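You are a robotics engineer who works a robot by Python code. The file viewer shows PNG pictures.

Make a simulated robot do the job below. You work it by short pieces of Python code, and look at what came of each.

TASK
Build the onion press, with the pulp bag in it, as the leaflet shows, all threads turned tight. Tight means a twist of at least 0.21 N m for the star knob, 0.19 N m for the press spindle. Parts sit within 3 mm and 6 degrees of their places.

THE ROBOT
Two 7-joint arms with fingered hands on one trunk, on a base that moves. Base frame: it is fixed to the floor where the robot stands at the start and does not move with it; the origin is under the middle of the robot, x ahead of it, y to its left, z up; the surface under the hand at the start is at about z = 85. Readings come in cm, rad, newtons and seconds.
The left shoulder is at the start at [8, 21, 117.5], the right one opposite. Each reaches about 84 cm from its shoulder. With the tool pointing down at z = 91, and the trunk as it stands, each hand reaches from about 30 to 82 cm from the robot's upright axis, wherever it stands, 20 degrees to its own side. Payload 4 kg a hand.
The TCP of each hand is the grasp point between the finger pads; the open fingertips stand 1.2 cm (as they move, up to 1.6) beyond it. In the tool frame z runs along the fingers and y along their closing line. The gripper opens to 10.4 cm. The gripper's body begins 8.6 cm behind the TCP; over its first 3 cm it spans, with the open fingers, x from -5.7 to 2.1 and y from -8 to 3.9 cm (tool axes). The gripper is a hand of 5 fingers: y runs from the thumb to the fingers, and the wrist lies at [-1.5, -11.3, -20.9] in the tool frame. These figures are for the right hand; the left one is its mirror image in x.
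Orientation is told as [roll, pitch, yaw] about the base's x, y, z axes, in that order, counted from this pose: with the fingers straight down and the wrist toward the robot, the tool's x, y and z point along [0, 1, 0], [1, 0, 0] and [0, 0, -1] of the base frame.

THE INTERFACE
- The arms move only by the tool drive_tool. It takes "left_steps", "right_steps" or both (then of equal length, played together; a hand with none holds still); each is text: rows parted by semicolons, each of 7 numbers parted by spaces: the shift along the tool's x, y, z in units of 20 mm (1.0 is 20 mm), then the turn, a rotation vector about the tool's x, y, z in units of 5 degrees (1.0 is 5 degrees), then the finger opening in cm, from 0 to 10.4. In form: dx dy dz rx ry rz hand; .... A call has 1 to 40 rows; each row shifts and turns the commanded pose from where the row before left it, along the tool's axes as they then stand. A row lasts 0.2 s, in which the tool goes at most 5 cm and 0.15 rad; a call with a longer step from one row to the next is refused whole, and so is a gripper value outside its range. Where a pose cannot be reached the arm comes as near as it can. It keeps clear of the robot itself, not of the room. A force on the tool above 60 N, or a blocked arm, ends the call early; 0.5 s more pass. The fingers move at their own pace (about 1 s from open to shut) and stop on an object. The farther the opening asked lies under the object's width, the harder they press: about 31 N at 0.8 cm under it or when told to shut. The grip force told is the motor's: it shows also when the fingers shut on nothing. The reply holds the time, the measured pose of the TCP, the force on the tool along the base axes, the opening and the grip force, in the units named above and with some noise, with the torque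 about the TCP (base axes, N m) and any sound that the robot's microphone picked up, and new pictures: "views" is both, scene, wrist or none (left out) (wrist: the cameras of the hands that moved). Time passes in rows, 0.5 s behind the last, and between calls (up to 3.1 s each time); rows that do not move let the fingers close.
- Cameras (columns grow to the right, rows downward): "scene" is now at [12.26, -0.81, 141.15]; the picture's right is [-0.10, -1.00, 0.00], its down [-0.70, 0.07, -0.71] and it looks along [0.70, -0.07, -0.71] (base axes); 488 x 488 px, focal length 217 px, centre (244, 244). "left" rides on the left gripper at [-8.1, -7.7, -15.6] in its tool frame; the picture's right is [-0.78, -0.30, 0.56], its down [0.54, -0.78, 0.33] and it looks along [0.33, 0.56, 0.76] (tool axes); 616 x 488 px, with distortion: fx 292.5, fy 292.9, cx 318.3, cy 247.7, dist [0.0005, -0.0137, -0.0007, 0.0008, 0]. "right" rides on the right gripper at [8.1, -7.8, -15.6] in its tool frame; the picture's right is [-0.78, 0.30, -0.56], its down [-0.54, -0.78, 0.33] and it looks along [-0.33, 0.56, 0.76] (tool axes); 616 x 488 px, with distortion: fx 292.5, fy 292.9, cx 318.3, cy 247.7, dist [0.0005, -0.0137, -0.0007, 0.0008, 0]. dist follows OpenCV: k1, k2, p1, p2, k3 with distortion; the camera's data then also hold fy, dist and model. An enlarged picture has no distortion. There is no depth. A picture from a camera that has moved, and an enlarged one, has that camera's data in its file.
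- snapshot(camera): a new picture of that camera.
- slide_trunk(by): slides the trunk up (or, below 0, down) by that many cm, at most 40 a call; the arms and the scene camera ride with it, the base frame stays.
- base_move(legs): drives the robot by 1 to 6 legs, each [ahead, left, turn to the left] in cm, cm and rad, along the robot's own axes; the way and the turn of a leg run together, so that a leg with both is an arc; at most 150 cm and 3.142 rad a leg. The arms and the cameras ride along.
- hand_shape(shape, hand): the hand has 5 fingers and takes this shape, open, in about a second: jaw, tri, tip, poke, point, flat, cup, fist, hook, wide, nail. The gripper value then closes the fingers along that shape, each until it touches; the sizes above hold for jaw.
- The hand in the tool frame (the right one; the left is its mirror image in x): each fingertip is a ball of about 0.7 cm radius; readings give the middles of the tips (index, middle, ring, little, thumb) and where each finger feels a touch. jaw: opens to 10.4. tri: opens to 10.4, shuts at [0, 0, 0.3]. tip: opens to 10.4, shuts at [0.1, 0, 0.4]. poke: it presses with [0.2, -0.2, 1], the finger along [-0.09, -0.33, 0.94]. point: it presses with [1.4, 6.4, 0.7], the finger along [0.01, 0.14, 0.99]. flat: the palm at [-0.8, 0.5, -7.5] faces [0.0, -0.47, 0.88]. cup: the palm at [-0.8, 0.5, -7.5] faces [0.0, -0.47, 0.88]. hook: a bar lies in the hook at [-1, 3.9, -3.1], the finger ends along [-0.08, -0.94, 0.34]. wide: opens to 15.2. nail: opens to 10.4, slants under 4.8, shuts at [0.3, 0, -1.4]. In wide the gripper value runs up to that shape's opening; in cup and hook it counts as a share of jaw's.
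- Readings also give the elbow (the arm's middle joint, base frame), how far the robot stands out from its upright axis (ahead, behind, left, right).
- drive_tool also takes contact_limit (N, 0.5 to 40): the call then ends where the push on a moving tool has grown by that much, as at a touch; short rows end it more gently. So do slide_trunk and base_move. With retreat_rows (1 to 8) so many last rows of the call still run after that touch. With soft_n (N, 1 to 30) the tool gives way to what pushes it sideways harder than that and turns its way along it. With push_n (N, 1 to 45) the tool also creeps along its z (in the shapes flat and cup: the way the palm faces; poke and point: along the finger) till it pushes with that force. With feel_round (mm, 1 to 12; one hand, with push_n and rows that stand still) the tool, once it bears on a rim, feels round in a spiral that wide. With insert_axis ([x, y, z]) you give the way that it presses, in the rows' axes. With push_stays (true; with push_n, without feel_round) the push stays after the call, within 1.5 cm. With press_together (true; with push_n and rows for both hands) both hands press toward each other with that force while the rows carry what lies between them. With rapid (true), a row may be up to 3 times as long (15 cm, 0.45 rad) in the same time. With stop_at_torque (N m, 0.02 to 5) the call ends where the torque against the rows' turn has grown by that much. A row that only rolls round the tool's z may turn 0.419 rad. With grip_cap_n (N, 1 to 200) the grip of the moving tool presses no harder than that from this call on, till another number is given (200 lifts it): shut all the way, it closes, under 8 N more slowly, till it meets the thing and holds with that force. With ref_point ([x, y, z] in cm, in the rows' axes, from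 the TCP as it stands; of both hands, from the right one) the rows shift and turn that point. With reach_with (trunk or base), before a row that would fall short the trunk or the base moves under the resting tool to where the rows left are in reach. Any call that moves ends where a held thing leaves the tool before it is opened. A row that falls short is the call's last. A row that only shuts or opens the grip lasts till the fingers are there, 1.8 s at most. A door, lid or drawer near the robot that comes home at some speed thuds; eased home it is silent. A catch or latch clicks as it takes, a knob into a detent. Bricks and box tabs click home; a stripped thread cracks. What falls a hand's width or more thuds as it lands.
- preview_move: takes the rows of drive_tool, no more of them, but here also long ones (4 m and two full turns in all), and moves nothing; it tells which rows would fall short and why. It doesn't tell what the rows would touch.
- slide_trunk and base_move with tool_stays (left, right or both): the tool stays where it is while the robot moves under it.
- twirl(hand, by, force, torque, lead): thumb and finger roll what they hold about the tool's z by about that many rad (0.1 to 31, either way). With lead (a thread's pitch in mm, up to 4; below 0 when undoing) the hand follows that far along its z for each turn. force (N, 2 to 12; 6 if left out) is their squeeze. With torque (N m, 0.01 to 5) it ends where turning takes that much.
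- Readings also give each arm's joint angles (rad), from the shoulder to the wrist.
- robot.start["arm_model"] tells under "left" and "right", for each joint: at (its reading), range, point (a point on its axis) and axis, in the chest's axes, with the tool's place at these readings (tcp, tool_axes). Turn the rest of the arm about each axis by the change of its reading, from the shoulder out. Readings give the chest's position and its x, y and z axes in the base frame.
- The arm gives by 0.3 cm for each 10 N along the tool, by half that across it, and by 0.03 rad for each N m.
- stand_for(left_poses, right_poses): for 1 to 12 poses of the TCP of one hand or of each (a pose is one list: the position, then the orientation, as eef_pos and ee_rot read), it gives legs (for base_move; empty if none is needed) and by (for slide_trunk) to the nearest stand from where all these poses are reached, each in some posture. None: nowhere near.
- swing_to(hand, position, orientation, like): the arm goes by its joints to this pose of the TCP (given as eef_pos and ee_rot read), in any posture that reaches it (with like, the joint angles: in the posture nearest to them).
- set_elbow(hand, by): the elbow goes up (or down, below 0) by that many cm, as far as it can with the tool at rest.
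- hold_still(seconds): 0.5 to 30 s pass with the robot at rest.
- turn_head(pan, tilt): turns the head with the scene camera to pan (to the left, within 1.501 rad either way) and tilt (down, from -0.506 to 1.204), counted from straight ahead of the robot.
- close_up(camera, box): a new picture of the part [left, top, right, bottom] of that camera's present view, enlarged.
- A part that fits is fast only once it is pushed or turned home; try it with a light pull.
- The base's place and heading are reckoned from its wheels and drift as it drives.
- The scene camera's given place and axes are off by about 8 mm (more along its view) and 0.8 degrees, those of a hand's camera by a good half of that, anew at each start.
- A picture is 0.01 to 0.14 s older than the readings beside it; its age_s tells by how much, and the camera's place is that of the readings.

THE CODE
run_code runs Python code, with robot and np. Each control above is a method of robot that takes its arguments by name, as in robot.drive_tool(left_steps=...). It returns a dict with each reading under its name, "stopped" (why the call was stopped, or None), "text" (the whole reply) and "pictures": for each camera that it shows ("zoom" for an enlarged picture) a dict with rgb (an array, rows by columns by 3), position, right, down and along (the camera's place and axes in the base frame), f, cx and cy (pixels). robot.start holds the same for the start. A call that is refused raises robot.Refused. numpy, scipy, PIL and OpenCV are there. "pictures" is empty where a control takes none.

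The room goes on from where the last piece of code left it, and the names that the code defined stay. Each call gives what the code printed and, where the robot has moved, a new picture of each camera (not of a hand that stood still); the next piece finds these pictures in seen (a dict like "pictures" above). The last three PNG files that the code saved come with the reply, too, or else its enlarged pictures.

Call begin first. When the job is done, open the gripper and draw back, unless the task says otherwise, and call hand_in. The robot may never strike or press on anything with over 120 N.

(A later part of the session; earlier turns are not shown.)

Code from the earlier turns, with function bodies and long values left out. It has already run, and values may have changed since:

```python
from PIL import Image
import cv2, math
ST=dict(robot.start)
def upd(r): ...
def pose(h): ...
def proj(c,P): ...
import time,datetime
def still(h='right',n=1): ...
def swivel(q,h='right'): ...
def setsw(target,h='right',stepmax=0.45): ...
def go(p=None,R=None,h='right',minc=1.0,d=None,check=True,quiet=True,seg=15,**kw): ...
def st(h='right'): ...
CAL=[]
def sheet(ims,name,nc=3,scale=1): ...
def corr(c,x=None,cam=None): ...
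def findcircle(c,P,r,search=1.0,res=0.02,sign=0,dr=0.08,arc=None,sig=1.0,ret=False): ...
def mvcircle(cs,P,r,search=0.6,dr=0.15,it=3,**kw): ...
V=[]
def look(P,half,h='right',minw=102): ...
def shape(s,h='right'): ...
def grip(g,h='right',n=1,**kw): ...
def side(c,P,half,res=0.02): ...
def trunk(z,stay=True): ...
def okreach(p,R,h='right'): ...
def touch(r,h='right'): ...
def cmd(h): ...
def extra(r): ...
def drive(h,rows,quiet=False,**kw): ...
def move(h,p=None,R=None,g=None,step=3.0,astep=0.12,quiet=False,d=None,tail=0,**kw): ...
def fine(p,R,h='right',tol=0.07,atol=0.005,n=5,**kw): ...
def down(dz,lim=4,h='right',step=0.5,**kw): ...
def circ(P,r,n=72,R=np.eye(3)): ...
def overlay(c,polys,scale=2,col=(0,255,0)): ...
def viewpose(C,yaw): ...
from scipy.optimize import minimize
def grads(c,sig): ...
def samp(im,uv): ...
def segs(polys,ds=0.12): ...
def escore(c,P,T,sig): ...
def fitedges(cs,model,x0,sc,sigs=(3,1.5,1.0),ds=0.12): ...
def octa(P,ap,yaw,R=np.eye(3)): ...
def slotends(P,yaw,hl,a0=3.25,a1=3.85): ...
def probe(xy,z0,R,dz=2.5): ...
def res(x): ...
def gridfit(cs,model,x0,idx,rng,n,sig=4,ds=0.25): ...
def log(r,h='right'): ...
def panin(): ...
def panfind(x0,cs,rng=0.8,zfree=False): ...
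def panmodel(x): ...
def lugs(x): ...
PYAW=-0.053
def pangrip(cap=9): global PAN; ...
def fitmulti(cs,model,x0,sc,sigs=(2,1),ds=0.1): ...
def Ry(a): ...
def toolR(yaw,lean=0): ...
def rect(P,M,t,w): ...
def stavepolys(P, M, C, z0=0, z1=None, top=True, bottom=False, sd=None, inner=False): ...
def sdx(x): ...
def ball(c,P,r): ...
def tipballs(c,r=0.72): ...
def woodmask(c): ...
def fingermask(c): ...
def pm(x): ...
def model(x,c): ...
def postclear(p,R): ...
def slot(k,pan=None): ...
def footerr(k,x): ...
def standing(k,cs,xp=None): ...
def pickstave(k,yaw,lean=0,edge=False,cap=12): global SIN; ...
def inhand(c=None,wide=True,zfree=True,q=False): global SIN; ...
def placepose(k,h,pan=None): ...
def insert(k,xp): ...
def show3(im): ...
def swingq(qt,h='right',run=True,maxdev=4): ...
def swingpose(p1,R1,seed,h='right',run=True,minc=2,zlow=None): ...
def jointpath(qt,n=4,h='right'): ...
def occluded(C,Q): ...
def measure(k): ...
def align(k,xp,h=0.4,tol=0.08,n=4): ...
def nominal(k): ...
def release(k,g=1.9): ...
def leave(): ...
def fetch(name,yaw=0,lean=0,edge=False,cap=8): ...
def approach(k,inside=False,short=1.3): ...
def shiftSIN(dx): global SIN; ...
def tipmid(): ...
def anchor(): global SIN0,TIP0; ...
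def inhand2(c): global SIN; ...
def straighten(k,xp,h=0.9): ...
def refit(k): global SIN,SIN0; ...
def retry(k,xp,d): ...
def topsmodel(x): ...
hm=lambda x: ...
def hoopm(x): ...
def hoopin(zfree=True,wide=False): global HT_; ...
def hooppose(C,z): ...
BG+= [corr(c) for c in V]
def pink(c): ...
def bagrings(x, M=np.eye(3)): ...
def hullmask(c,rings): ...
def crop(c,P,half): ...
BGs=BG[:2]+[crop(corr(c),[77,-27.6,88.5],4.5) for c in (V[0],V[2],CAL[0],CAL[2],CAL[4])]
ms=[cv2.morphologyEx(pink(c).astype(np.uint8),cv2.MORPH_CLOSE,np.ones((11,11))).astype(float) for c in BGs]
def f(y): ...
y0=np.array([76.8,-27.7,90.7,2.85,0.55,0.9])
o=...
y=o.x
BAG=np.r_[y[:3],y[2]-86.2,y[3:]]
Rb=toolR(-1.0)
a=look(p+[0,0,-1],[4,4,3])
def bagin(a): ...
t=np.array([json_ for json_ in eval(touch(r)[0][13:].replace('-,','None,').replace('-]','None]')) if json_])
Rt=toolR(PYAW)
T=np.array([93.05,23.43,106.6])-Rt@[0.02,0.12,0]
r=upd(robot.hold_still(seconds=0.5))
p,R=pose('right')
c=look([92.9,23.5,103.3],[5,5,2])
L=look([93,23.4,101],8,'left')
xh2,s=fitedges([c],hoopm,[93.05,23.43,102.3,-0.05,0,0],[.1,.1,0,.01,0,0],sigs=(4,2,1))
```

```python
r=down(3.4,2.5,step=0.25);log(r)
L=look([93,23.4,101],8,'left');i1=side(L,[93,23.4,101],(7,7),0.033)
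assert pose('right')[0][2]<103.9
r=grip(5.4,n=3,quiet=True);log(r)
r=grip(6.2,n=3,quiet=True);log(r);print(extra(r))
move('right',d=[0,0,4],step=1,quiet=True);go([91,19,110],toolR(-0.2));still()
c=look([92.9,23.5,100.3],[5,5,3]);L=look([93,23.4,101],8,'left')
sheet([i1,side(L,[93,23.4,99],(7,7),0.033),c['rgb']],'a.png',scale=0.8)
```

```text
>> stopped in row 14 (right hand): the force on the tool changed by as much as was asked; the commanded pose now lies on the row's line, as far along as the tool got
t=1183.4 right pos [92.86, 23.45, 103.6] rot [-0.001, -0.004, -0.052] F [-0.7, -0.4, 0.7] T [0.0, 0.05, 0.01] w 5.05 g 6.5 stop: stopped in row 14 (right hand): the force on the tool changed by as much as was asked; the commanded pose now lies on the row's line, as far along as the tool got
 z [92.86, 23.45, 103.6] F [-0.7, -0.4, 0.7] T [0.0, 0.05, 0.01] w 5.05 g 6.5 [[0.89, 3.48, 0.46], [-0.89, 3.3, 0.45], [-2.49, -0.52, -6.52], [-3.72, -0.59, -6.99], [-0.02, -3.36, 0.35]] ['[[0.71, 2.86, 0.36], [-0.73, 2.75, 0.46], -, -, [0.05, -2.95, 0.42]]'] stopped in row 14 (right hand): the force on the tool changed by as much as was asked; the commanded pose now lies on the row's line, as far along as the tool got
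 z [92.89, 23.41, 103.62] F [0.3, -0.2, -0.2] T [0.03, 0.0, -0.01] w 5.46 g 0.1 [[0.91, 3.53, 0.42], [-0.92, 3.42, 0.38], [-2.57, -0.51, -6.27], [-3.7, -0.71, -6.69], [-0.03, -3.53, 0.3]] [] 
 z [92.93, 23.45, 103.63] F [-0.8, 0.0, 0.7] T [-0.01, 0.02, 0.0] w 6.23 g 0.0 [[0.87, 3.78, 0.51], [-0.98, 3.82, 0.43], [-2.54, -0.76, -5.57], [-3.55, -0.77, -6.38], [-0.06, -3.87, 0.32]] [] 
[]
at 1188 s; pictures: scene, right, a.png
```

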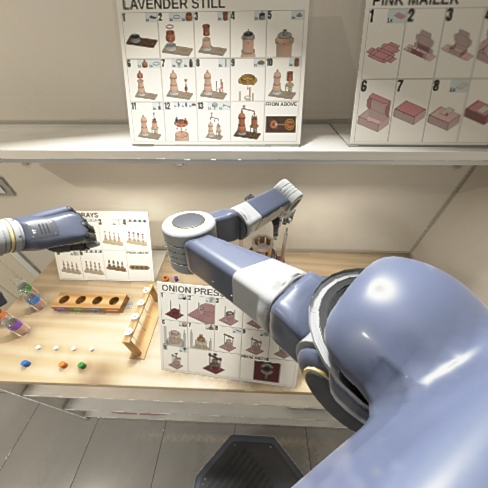

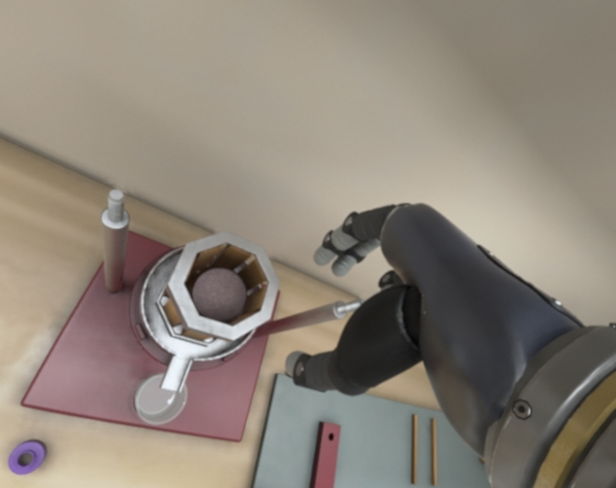

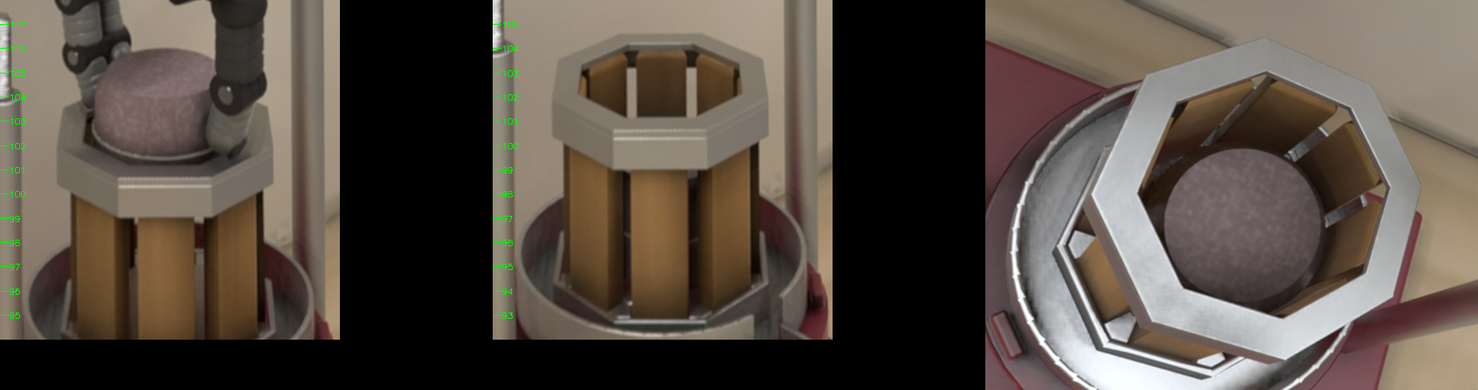

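```python
HOOP,s=fitedges([c],hoopm,[93.05,23.43,102.3,-0.05,0,0],[.1,.1,0,.01,0,0],sigs=(4,2,1));print(HOOP,s)
print('bag top',findcircle(c,[93.0,23.45,99.4],2.45,0.4,dr=0.15))
go([86,20,109],toolR(0));leave();go([72,-8,104],[0,0,0]);trunk(135);grip(4.5,quiet=True);PL=[]
for p,yw in (([72,-27,97],-0.4),([66,-30,97],-1.4),([64,-22,96],-0.8)):
    try:
        go(p,toolR(yw));still();PL.append(look([67.7,-26.4,88.3],[3.3,3.3,2.3]))
    except RuntimeError as e_: print(e_)
PLs=PL+[crop(corr(c_),[67.7,-26.4,88.3],4) for c_ in V[:3]]
top=mvcircle(PLs,[67.7,-26.4,90.5],1.17,0.5,dr=0.1);disc=mvcircle(PLs,[67.7,-26.4,87.4],3.0,0.4,dr=0.1);print(top,disc)
sheet([overlay(c_,[circ(top[0],top[1]),circ(disc[0],disc[1]),circ(np.r_[disc[0][:2],86.2],disc[1])],1) for c_ in PL],'a.png',scale=0.7)
```

```text
[ 92.893  23.386 102.3    -0.047   0.      0.   ] 0.4655766535767505
bag top (array([92.583, 23.244, 99.4  ]), np.float64(2.401712314188921), np.float64(0.5002213825744803))
(array([ 67.625, -26.357,  90.903]), 1.185, [0.079, 0.026, 0.034, 0.089, 0.061, 0.049]) (array([ 67.634, -26.356,  87.449]), 3.005, [0.092, 0.015, 0.033, 0.075, 0.055, 0.054])
at 1206 s; pictures: scene, right, left, a.png
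```

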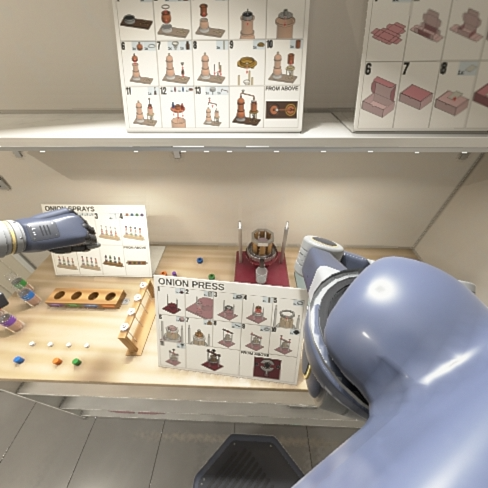

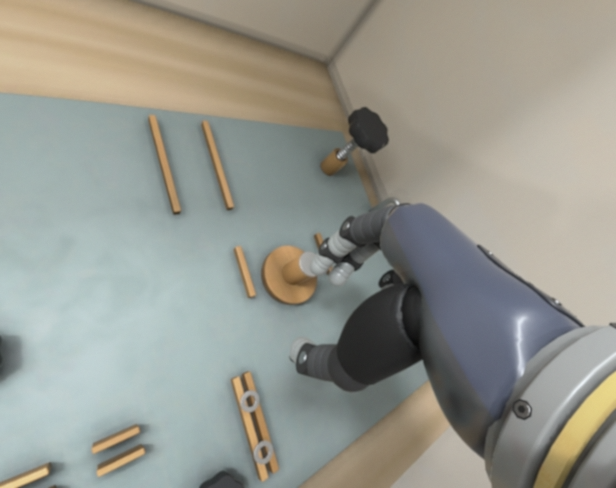

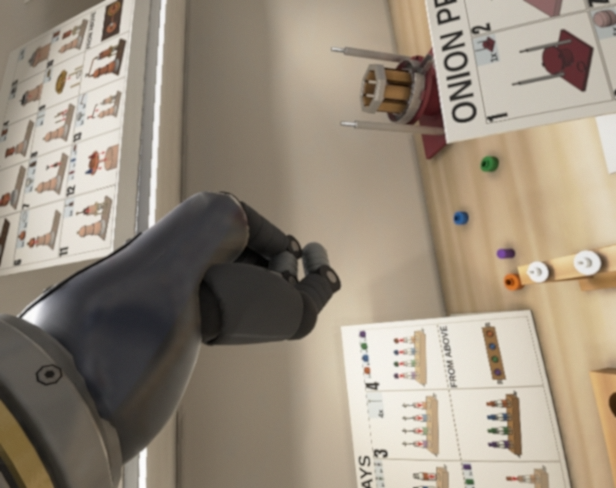

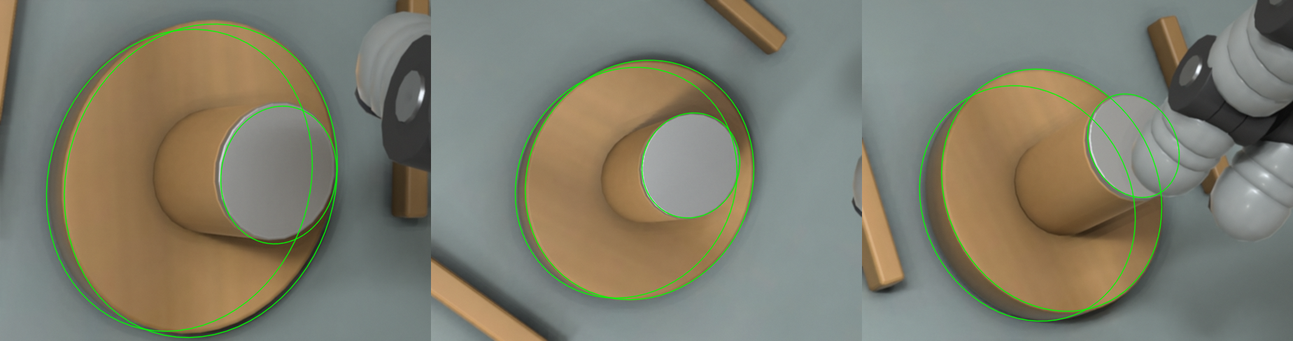

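```python
import inspect
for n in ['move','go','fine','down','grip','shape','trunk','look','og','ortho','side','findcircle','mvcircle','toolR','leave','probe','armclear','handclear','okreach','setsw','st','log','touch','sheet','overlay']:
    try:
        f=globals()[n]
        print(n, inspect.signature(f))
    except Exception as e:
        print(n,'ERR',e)
st()
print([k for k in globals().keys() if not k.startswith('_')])
```

```text
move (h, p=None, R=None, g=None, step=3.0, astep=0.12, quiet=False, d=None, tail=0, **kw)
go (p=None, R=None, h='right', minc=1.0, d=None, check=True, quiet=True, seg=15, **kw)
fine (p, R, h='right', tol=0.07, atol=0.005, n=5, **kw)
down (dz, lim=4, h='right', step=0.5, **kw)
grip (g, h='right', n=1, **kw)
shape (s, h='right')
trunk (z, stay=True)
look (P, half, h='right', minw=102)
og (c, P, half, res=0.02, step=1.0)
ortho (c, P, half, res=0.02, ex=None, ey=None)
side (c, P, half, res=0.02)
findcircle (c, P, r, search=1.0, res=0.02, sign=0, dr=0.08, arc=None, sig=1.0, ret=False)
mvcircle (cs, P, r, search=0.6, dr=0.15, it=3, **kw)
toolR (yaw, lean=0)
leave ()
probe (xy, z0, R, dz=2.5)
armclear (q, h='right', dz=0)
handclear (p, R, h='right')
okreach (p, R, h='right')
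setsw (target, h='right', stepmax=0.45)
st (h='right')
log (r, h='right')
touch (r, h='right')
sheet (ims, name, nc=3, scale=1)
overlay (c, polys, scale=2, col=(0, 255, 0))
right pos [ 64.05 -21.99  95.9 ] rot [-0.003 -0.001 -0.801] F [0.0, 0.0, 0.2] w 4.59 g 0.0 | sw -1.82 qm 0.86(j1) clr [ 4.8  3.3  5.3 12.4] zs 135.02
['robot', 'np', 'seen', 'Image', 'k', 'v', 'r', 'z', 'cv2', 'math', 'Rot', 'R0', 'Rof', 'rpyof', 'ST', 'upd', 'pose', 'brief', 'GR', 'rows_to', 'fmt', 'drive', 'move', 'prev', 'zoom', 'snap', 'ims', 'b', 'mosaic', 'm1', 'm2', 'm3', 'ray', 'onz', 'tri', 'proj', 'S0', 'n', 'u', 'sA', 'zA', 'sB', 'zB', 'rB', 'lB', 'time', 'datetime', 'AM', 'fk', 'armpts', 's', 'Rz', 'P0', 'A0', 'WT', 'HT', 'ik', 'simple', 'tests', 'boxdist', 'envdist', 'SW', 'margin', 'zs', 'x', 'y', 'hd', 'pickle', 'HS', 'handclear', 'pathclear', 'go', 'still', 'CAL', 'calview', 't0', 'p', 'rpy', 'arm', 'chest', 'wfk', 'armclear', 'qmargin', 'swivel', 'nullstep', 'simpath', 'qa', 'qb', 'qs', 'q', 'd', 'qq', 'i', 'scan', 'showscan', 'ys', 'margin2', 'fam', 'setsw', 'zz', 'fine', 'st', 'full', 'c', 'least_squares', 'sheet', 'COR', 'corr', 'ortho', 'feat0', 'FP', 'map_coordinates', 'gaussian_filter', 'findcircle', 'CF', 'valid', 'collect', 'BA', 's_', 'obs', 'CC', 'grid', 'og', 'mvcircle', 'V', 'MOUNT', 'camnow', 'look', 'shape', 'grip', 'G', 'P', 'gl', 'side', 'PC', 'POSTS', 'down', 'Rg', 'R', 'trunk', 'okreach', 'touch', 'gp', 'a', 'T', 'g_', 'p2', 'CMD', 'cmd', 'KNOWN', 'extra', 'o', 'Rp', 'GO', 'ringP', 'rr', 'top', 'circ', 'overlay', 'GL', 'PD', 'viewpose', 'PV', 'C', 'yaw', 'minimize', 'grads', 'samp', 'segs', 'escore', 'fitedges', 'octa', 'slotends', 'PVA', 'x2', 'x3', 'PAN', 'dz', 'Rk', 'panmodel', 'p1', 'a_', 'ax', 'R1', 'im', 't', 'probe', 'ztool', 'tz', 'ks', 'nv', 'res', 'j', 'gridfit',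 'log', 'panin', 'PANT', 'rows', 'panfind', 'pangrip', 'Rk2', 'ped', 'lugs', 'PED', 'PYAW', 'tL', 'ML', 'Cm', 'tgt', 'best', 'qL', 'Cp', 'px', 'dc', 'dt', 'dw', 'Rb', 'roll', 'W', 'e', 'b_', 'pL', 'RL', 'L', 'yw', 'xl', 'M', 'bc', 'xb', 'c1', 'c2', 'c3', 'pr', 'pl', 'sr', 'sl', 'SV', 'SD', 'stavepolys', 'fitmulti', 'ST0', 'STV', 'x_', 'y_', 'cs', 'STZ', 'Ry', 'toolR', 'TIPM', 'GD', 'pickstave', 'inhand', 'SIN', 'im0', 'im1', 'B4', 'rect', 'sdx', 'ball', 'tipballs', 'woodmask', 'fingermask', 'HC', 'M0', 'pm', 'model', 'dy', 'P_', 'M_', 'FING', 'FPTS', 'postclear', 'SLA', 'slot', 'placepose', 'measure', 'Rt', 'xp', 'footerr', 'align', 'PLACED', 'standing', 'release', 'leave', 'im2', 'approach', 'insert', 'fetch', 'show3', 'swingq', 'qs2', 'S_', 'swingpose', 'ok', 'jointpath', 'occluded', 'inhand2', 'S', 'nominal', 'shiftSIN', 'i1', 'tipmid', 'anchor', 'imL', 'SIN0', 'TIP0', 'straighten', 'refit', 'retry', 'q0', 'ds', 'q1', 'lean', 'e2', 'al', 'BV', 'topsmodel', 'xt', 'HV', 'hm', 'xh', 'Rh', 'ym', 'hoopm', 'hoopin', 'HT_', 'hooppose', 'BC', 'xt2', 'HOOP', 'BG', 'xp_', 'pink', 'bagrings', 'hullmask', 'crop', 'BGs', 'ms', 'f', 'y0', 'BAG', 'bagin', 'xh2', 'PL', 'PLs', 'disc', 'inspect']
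at 1206 s; pictures: none, as the robot has not moved
```

```python
print(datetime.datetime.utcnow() if hasattr(datetime,'datetime') else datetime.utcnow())
r=robot.snapshot(camera='right'); print(r['text'])
a=r['pictures']['right']['rgb']
l=robot.snapshot(camera='left')['pictures']['left']['rgb']
s_=robot.snapshot(camera='scene')['pictures']['scene']['rgb']
Image.fromarray(a).save('r.png'); Image.fromarray(l).save('l.png'); Image.fromarray(s_).save('s.png')
print(PL, top, disc)
```

```text
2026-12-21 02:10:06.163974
taken
[{'position': array([ 68.003, -15.852, 113.322]), 'right': array([-0.031, -0.832,  0.553]), 'down': array([-0.923, -0.189, -0.336]), 'along': array([ 0.384, -0.521, -0.762]), 'f': 1704.3, 'cx': 678.6, 'cy': -502.4, 'age_s': 0.019, 'rgb': array([[[180, 144, 103],
        [180, 143, 103],
        [179, 143, 104],
        ...,
        [110, 104,  91],
        [112, 115, 109],
        [109, 118, 116]],

       [[181, 144, 103],
        [181, 144, 104],
        [180, 144, 104],
        ...,
        [107, 100,  87],
        [110, 113, 107],
        [110, 117, 115]],

       [[182, 145, 105],
        [181, 144, 104],
        [181, 145, 104],
        ...,
        [105,  97,  84],
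        [108, 110, 104],
        [109, 116, 114]],

       ...,

       [[138, 147, 147],
        [137, 147, 147],
        [136, 147, 148],
        ...,
        [116, 129, 128],
        [115, 129, 127],
        [116, 130, 128]],

       [[136, 146, 146],
        [137, 147, 147],
        [137, 148, 149],
        ...,
        [115, 128, 127],
        [116, 129, 128],
        [117, 130, 128]],

       [[138, 148, 149],
        [138, 147, 148],
        [138, 148, 148],
        ...,
        [116, 128, 127],
        [116, 129, 127],
        [115, 130, 126]]], shape=(488, 616, 3), dtype=uint8), 'cam': 'right', 'tp': array([ 71.91, -27.01,  97.07]), 'tR': array([[ 0.391,  0.92 ,  0.004],
       [ 0.92 , -0.391, -0.003],
       [-0.001,  0.005, -1.   ]]), 'raw': {'position': array([ 67.99, -16.39, 112.5 ]), 'right': array([-0.032, -0.829,  0.558]), 'down': array([-0.923, -0.19 , -0.336]), 'along': array([ 0.384, -0.526, -0.759])}}, {'position': array([ 73.2  , -20.612, 113.393]), 'right': array([-0.715, -0.428,  0.553]), 'down': array([-0.66 ,  0.673, -0.333]), 'along': array([-0.23 , -0.603, -0.764]), 'f': 1322.2, 'cx': 734.4, 'cy': -204.6, 'age_s': 0.029, 'rgb': array([[[127, 139, 138],
        [127, 139, 137],
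        [127, 139, 137],
        ...,
        [122, 135, 133],
        [121, 134, 132],
        [123, 135, 134]],

       [[128, 140, 139],
        [128, 140, 138],
        [127, 139, 138],
        ...,
        [123, 136, 134],
        [124, 137, 135],
        [122, 136, 134]],

       [[128, 140, 138],
        [127, 139, 138],
        [128, 139, 138],
        ...,
        [122, 135, 134],
        [123, 137, 135],
        [123, 137, 135]],

       ...,

       [[147, 160, 158],
        [148, 161, 159],
        [147, 160, 158],
        ...,
        [136, 148, 148],
        [136, 147, 147],
        [136, 148, 147]],

       [[148, 162, 159],
        [147, 160, 158],
        [147, 161, 159],
        ...,
        [135, 147, 146],
        [136, 148, 147],
        [136, 149, 147]],

       [[150, 163, 161],
        [148, 162, 161],
        [147, 161, 159],
        ...,
        [137, 149, 146],
        [135, 147, 145],
        [136, 149, 148]]], shape=(488, 616, 3), dtype=uint8), 'cam': 'right', 'tp': array([ 66.03, -30.04,  97.04]), 'tR': array([[ 0.985,  0.172, -0.002],
       [ 0.172, -0.985, -0.   ],
       [-0.002, -0.   , -1.   ]]), 'raw': {'position': array([ 72.74, -20.89, 112.57]), 'right': array([-0.713, -0.426,  0.557]), 'down': array([-0.661,  0.673, -0.332]), 'along': array([-0.234, -0.605, -0.761])}}, {'position': array([ 64.745, -10.129, 112.391]), 'right': array([-0.352, -0.753,  0.555]), 'down': array([-0.924,  0.186, -0.333]), 'along': array([ 0.147, -0.631, -0.762]), 'f': 1762.9, 'cx': 436.7, 'cy': 112.2, 'age_s': 0.019, 'rgb': array([[[135, 148, 147],
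        [133, 146, 145],
        [134, 147, 146],
        ...,
        [ 56,  55,  53],
        [ 56,  54,  53],
        [ 56,  55,  54]],

       [[135, 148, 147],
        [135, 148, 147],
        [136, 149, 147],
        ...,
        [ 56,  55,  53],
        [ 55,  54,  54],
        [ 56,  55,  55]],

       [[134, 148, 147],
        [135, 148, 147],
        [134, 148, 146],
        ...,
        [ 56,  55,  54],
        [ 57,  55,  56],
        [ 55,  54,  54]],

       ...,

       [[148, 164, 163],
        [148, 163, 162],
        [149, 163, 162],
        ...,
        [ 98, 107, 105],
        [ 98, 107, 105],
        [ 98, 107, 105]],

       [[149, 166, 164],
        [148, 164, 162],
        [147, 163, 162],
        ...,
        [ 99, 109, 106],
        [100, 110, 107],
        [ 99, 109, 105]],

       [[149, 166, 163],
        [149, 165, 164],
        [147, 163, 162],
        ...,
        [ 97, 107, 104],
        [ 98, 109, 105],
        [ 98, 110, 106]]], shape=(488, 616, 3), dtype=uint8), 'cam': 'right', 'tp': array([ 64.05, -21.99,  95.9 ]), 'tR': array([[ 0.718,  0.696, -0.001],
       [ 0.696, -0.718, -0.003],
       [-0.003,  0.001, -1.   ]]), 'raw': {'position': array([ 64.52, -10.62, 111.57]), 'right': array([-0.351, -0.75 ,  0.56 ]), 'down': array([-0.925,  0.185, -0.332]), 'along': array([ 0.145, -0.635, -0.759])}}] (array([ 67.625, -26.357,  90.903]), 1.185, [0.079, 0.026, 0.034, 0.089, 0.061, 0.049]) (array([ 67.634, -26.356,  87.449]), 3.005, [0.092, 0.015, 0.033, 0.075, 0.055, 0.054])
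at 1206 s; pictures: r.png, l.png, s.png
```

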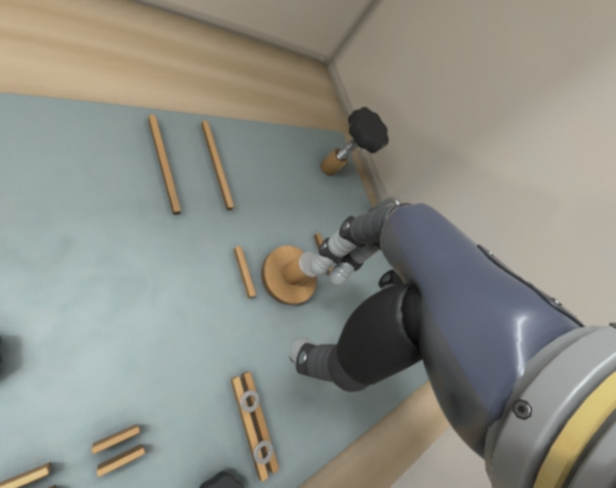

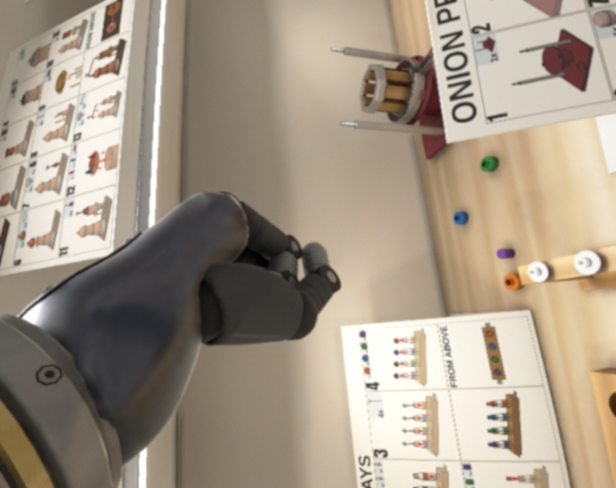

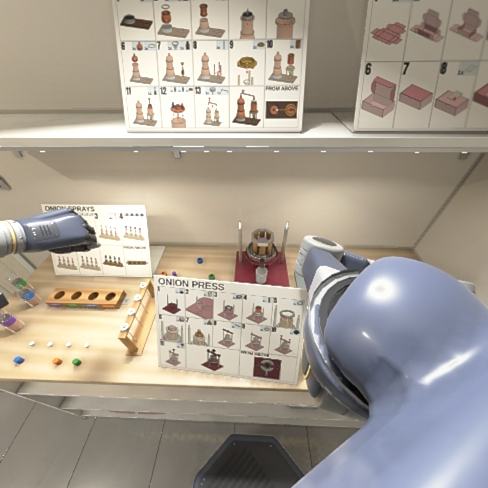

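```python
z1=robot.close_up(camera='scene',box=[155,315,235,385])['pictures']['zoom']['rgb']
z2=robot.close_up(camera='scene',box=[225,315,305,385])['pictures']['zoom']['rgb']
Image.fromarray(np.hstack([z1,z2])).save('a.png')
```

```text
at 1206 s; pictures: a.png
```

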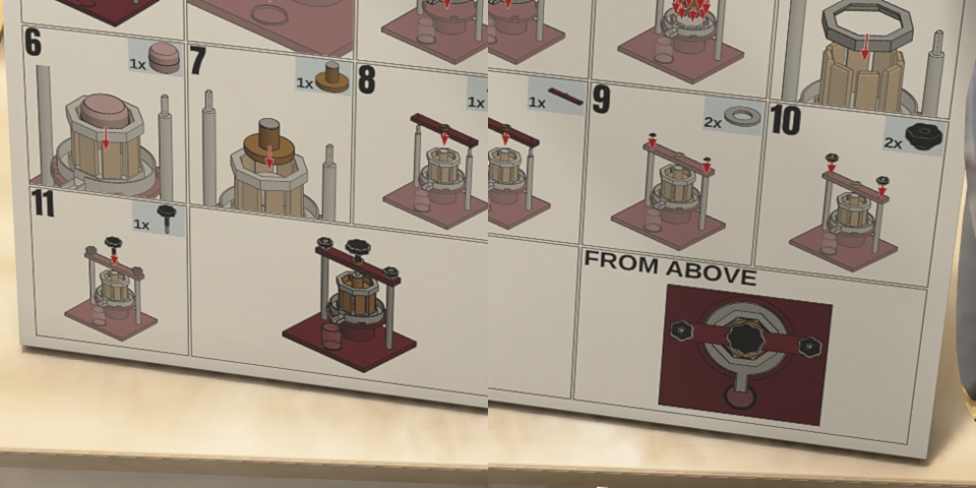

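```python
Rg=toolR(-0.6)
go([67.63,-26.36,94.0],Rg)
print(fine([67.63,-26.36,93.0],Rg)); r=still(); log(r)
c=look([67.63,-26.36,90.5],5)
p,R=pose('right')
tips=[p+R@np.array(t) for t in ST['right_fingertips']]
print(np.round(tips,2))
im=overlay(c,[circ(top[0],top[1]),circ(disc[0],disc[1])]+[ball(c,t,0.72) for t in tips],1.5)
Image.fromarray(im).save('a.png')
```

```text
[-0.02  0.    0.19]
 z [67.64, -26.36, 92.81] F [-0.3, -0.9, 1.1] T [0.01, 0.01, 0.01] w 4.59 g 0.1 [[0.93, 2.91, 0.28], [-0.93, 3.03, 0.27], [-2.56, -0.8, -5.5], [-3.69, -0.81, -6.28], [-0.04, -3.04, 0.38]] [] 
[[ 70.57 -27.24  92.54]
 [ 69.61 -28.84  92.55]
 [ 65.52 -28.01  98.31]
 [ 64.87 -28.93  99.09]
 [ 65.11 -24.67  92.42]]
at 1211 s; pictures: scene, right, a.png
```

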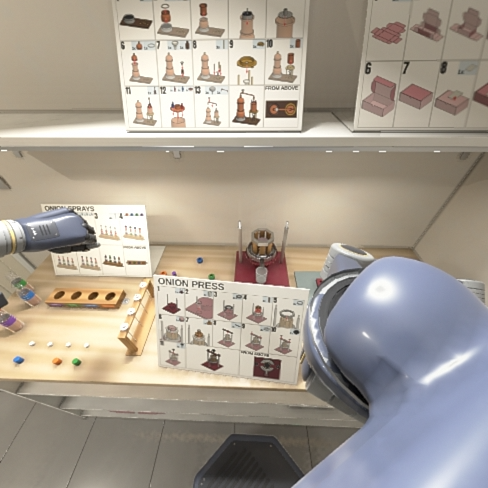

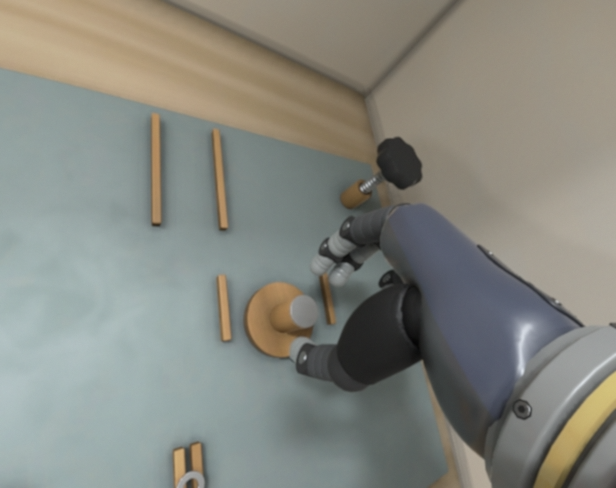

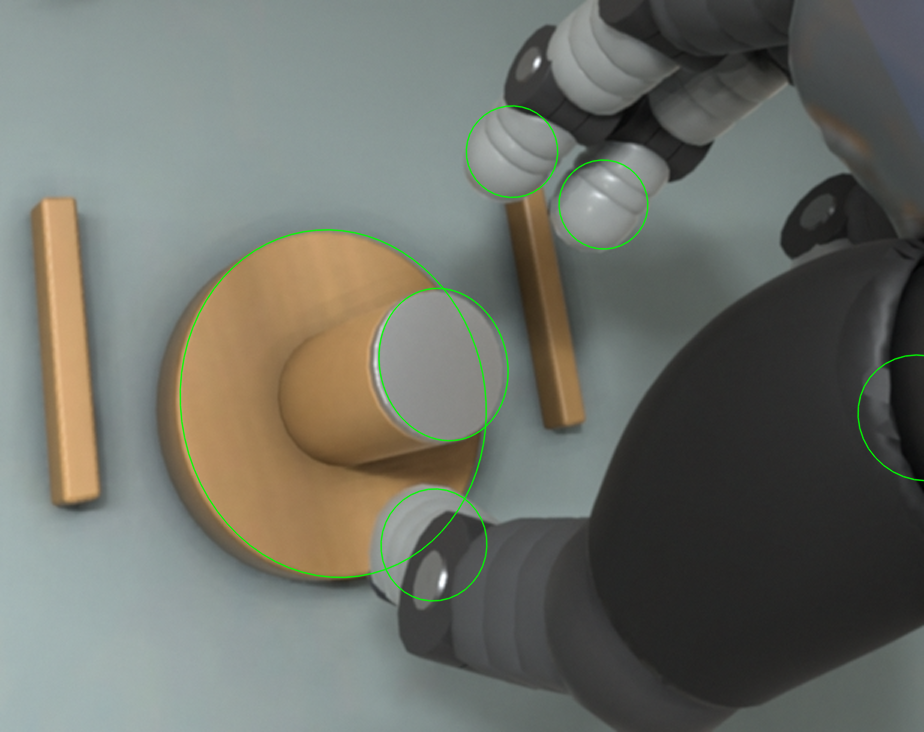

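```python
pt=np.array([67.63,-26.36,90.2])-0.12*Rg[:,1]
r=move('right',pt,Rg,step=0.7,contact_limit=4,quiet=True); print(fine(pt,Rg))
r=grip(0,n=3,grip_cap_n=7,quiet=True); log(r)
r=move('right',d=[0,0,2.0],step=0.5,quiet=True,tail=1); log(r)
p,R=pose('right')
c=look(p+[0,0,-1.5],5)
t_=findcircle(c,p+R@np.array([0,0.12,-0.7]),1.19,0.6,dr=0); d_=findcircle(c,p+R@np.array([0,0.12,2.75]),3.0,0.6,dr=0)
print(R.T@(t_[0]-p),R.T@(d_[0]-p))
Image.fromarray(overlay(c,[circ(t_[0],1.19),circ(d_[0],3.0),circ(d_[0]-[0,0,1.2],3.0)],1.5)).save('a.png')
```

```text
[0.051 0.118 0.04 ]
 z [67.48, -26.43, 90.16] F [0.5, -0.5, 1.3] T [-0.01, -0.04, 0.01] w 1.61 g 5.4 [[0.88, 1.39, 0.53], [-0.96, 1.49, 0.45], [-2.55, -0.69, -6.04], [-3.59, -0.83, -6.67], [0.1, -1.77, 0.33]] ['[[0.56, 0.98, 0.48], [-0.63, 1.09, 0.39], -, -, [-0.14, -1.23, 0.33]]'] 
 z [67.45, -26.51, 92.23] F [-0.4, -0.2, 0.0] T [0.02, -0.01, -0.01] w 1.77 g 7.2 [[0.93, 1.29, 0.4], [-0.85, 1.53, 0.3], [-2.54, -0.46, -6.68], [-3.74, -0.57, -7.1], [0.1, -1.77, 0.33]] ['[[0.57, 0.89, 0.33], [-0.56, 1.0, 0.27], -, -, [-0.04, -1.23, 0.27]]'] 
[ 0.042 -0.301 -0.7  ] [ 0.084 -0.329  2.75 ]
at 1220 s; pictures: scene, right, a.png
```

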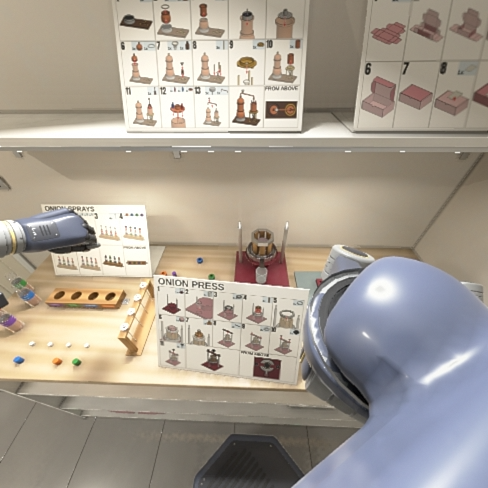

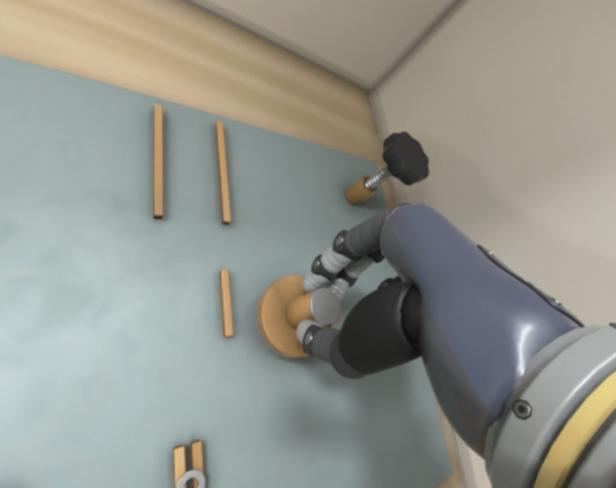

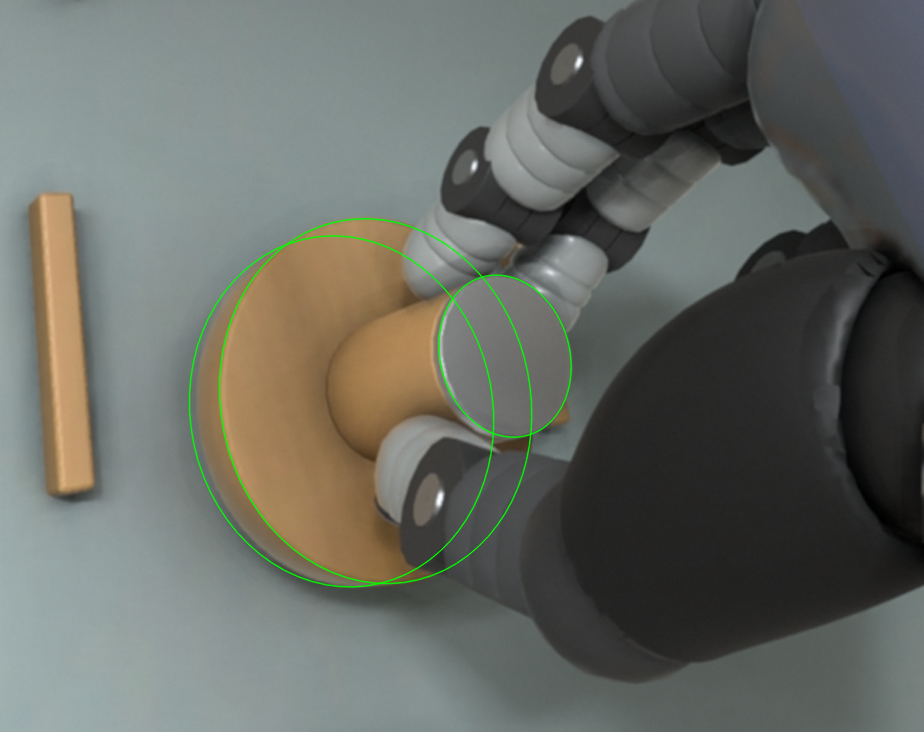

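```python
go([68,-24,100],Rg,step=2)
go([74,-8,104],toolR(-0.2),step=2);go([76,6,106],toolR(0),step=2)
trunk(138); st()
s=swivel(ST['right_joint angles'],'right')
if not -1.9<s<-1.3: setsw(-1.6)
go([82,22.5,107.6],toolR(0),step=2)
go([93.25,23.4,107.5],toolR(0),step=1.5,contact_limit=5)
r=still();log(r);st()
p,R=pose('right')
c=look([92.95,23.45,103.5],6)
t_=findcircle(c,p+R@np.array([0,-0.3,-0.7]),1.19,0.6,dr=0); d_=findcircle(c,p+R@np.array([0,-0.3,2.75]),3.0,0.6,dr=0)
print(R.T@(t_[0]-p),R.T@(d_[0]-p),t_[0],d_[0],HOOP)
L=look([92.95,23.45,103.5],8,'left')
Image.fromarray(overlay(c,[circ(t_[0],1.19),circ(d_[0],3.0),circ(d_[0]-[0,0,1.0],3.0)],1.5)).save('a.png')
Image.fromarray(side(L,[92.95,23.45,103.5],(8,6),0.02)).save('b.png')
```

```text
right pos [ 75.99   6.13 105.88] rot [-0.003  0.004  0.008] F [0.3, -0.8, -0.5] w 1.66 g 6.9 | sw -1.84 qm 0.56(j6) clr [10.3  8.8 10.6  9.2] zs 138.1
 z [93.29, 23.25, 107.57] F [-0.1, 0.9, 0.1] T [-0.01, 0.02, -0.01] w 1.66 g 7.3 [[0.92, 1.32, 0.37], [-1.05, 1.4, 0.4], [-2.54, -0.46, -6.68], [-3.74, -0.57, -7.1], [0.1, -1.77, 0.33]] ['[[0.6, 0.89, 0.41], [-0.63, 0.98, 0.29], -, -, [-0.12, -1.23, 0.27]]'] 
right pos [ 93.29  23.25 107.57] rot [ 0.001 -0.003  0.   ] F [-0.1, 0.9, 0.1] w 1.66 g 7.3 | sw -1.70 qm 0.84(j2) clr [15.6 14.1  5.1  4.1] zs 138.2
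[ 0.132 -0.27  -0.7  ] [ 0.479 -0.6    2.75 ] [ 93.018  23.381 108.269] [ 92.698  23.732 104.819] [ 92.893  23.386 102.3    -0.047   0.      0.   ]
at 1237 s; pictures: scene, right, left, a.png, b.png
```

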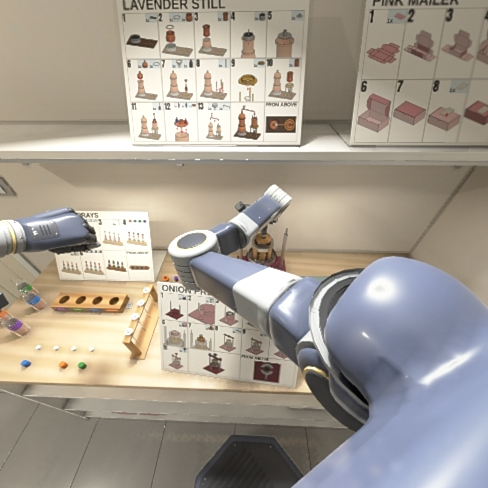

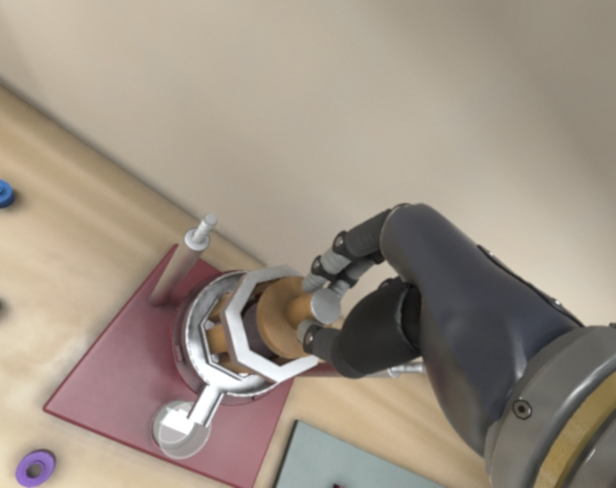

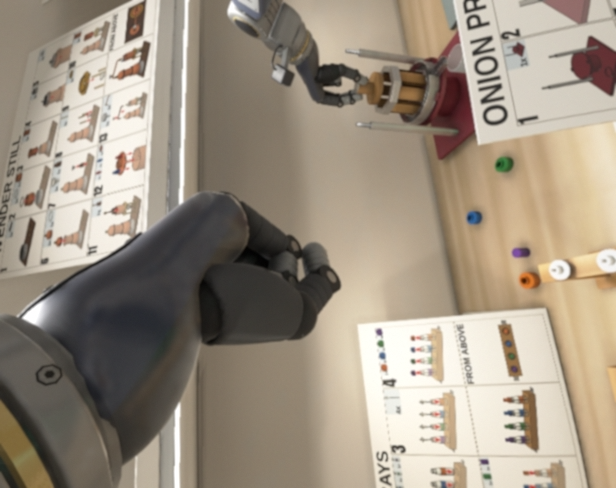

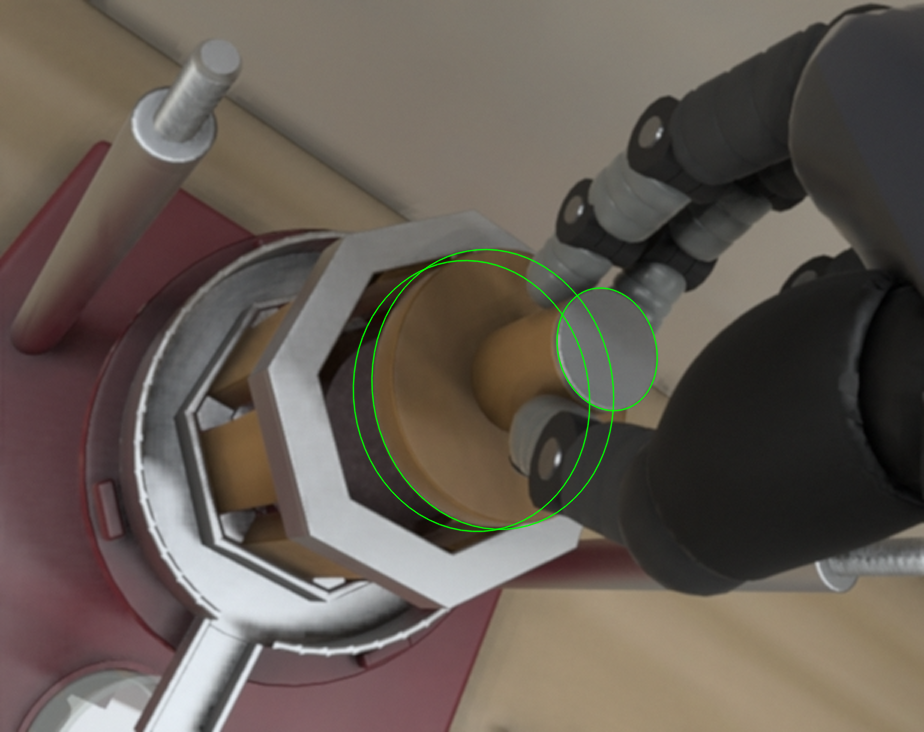

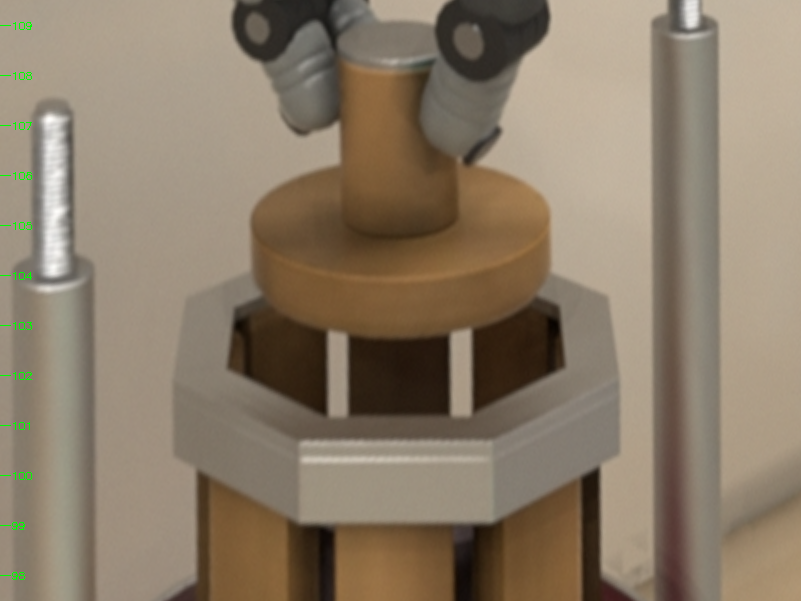

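```python
p,R=pose('right')
dc=p+R@np.array([0.12,-0.3,2.75])
im=overlay(c,hoopm(HOOP)+[circ(dc,3.0),circ(dc-[0,0,1.2],3.0),circ(t_[0],1.19),circ(dc,1.19)],2)
Image.fromarray(im).save('a.png');print(dc)
```

```text
[ 92.998  23.373 104.819]
at 1237 s; pictures: a.png
```

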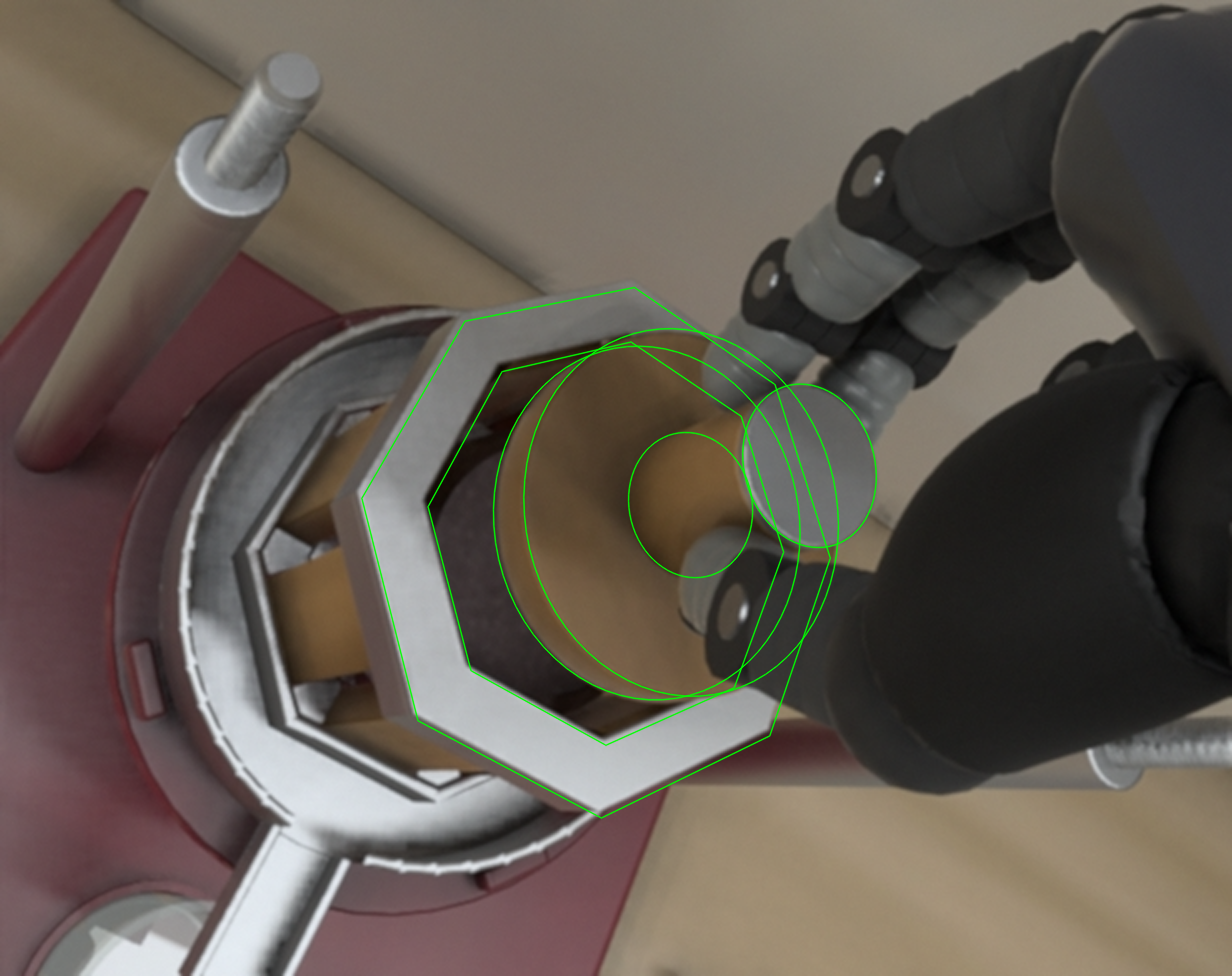

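```python
xh,sc_=fitedges([c],hoopm,HOOP,[0.1,0.1,0,0.01,0,0]);print(xh,sc_)
def platem(x): return [circ(x[:3],3.0)[:],circ(x[:3]-np.array([0,0,1.1]),3.0)]
def arcp(P,r,a0,a1,n=40):
    th=np.linspace(a0,a1,n);return np.array(P)+np.stack([r*np.cos(th),r*np.sin(th),0*th],1)
def platem(x): return [arcp(x[:3],3.0,0.3,3.9),arcp(x[:3]-np.array([0,0,1.15]),3.0,1.3,3.3),circ(x[:3]+np.array([0,0,3.45]),1.19)]
xp,sp=fitedges([c],platem,dc,[0.05,0.05,0.05],sigs=(2,1));print(xp,sp)
Image.fromarray(overlay(c,hoopm(xh)+platem(xp),2)).save('a.png')
```

```text
[ 92.952  23.504 102.3    -0.048   0.      0.   ] 0.3996097833538403
[ 92.997  23.379 104.834] 0.34577755087611445
at 1237 s; pictures: a.png
```

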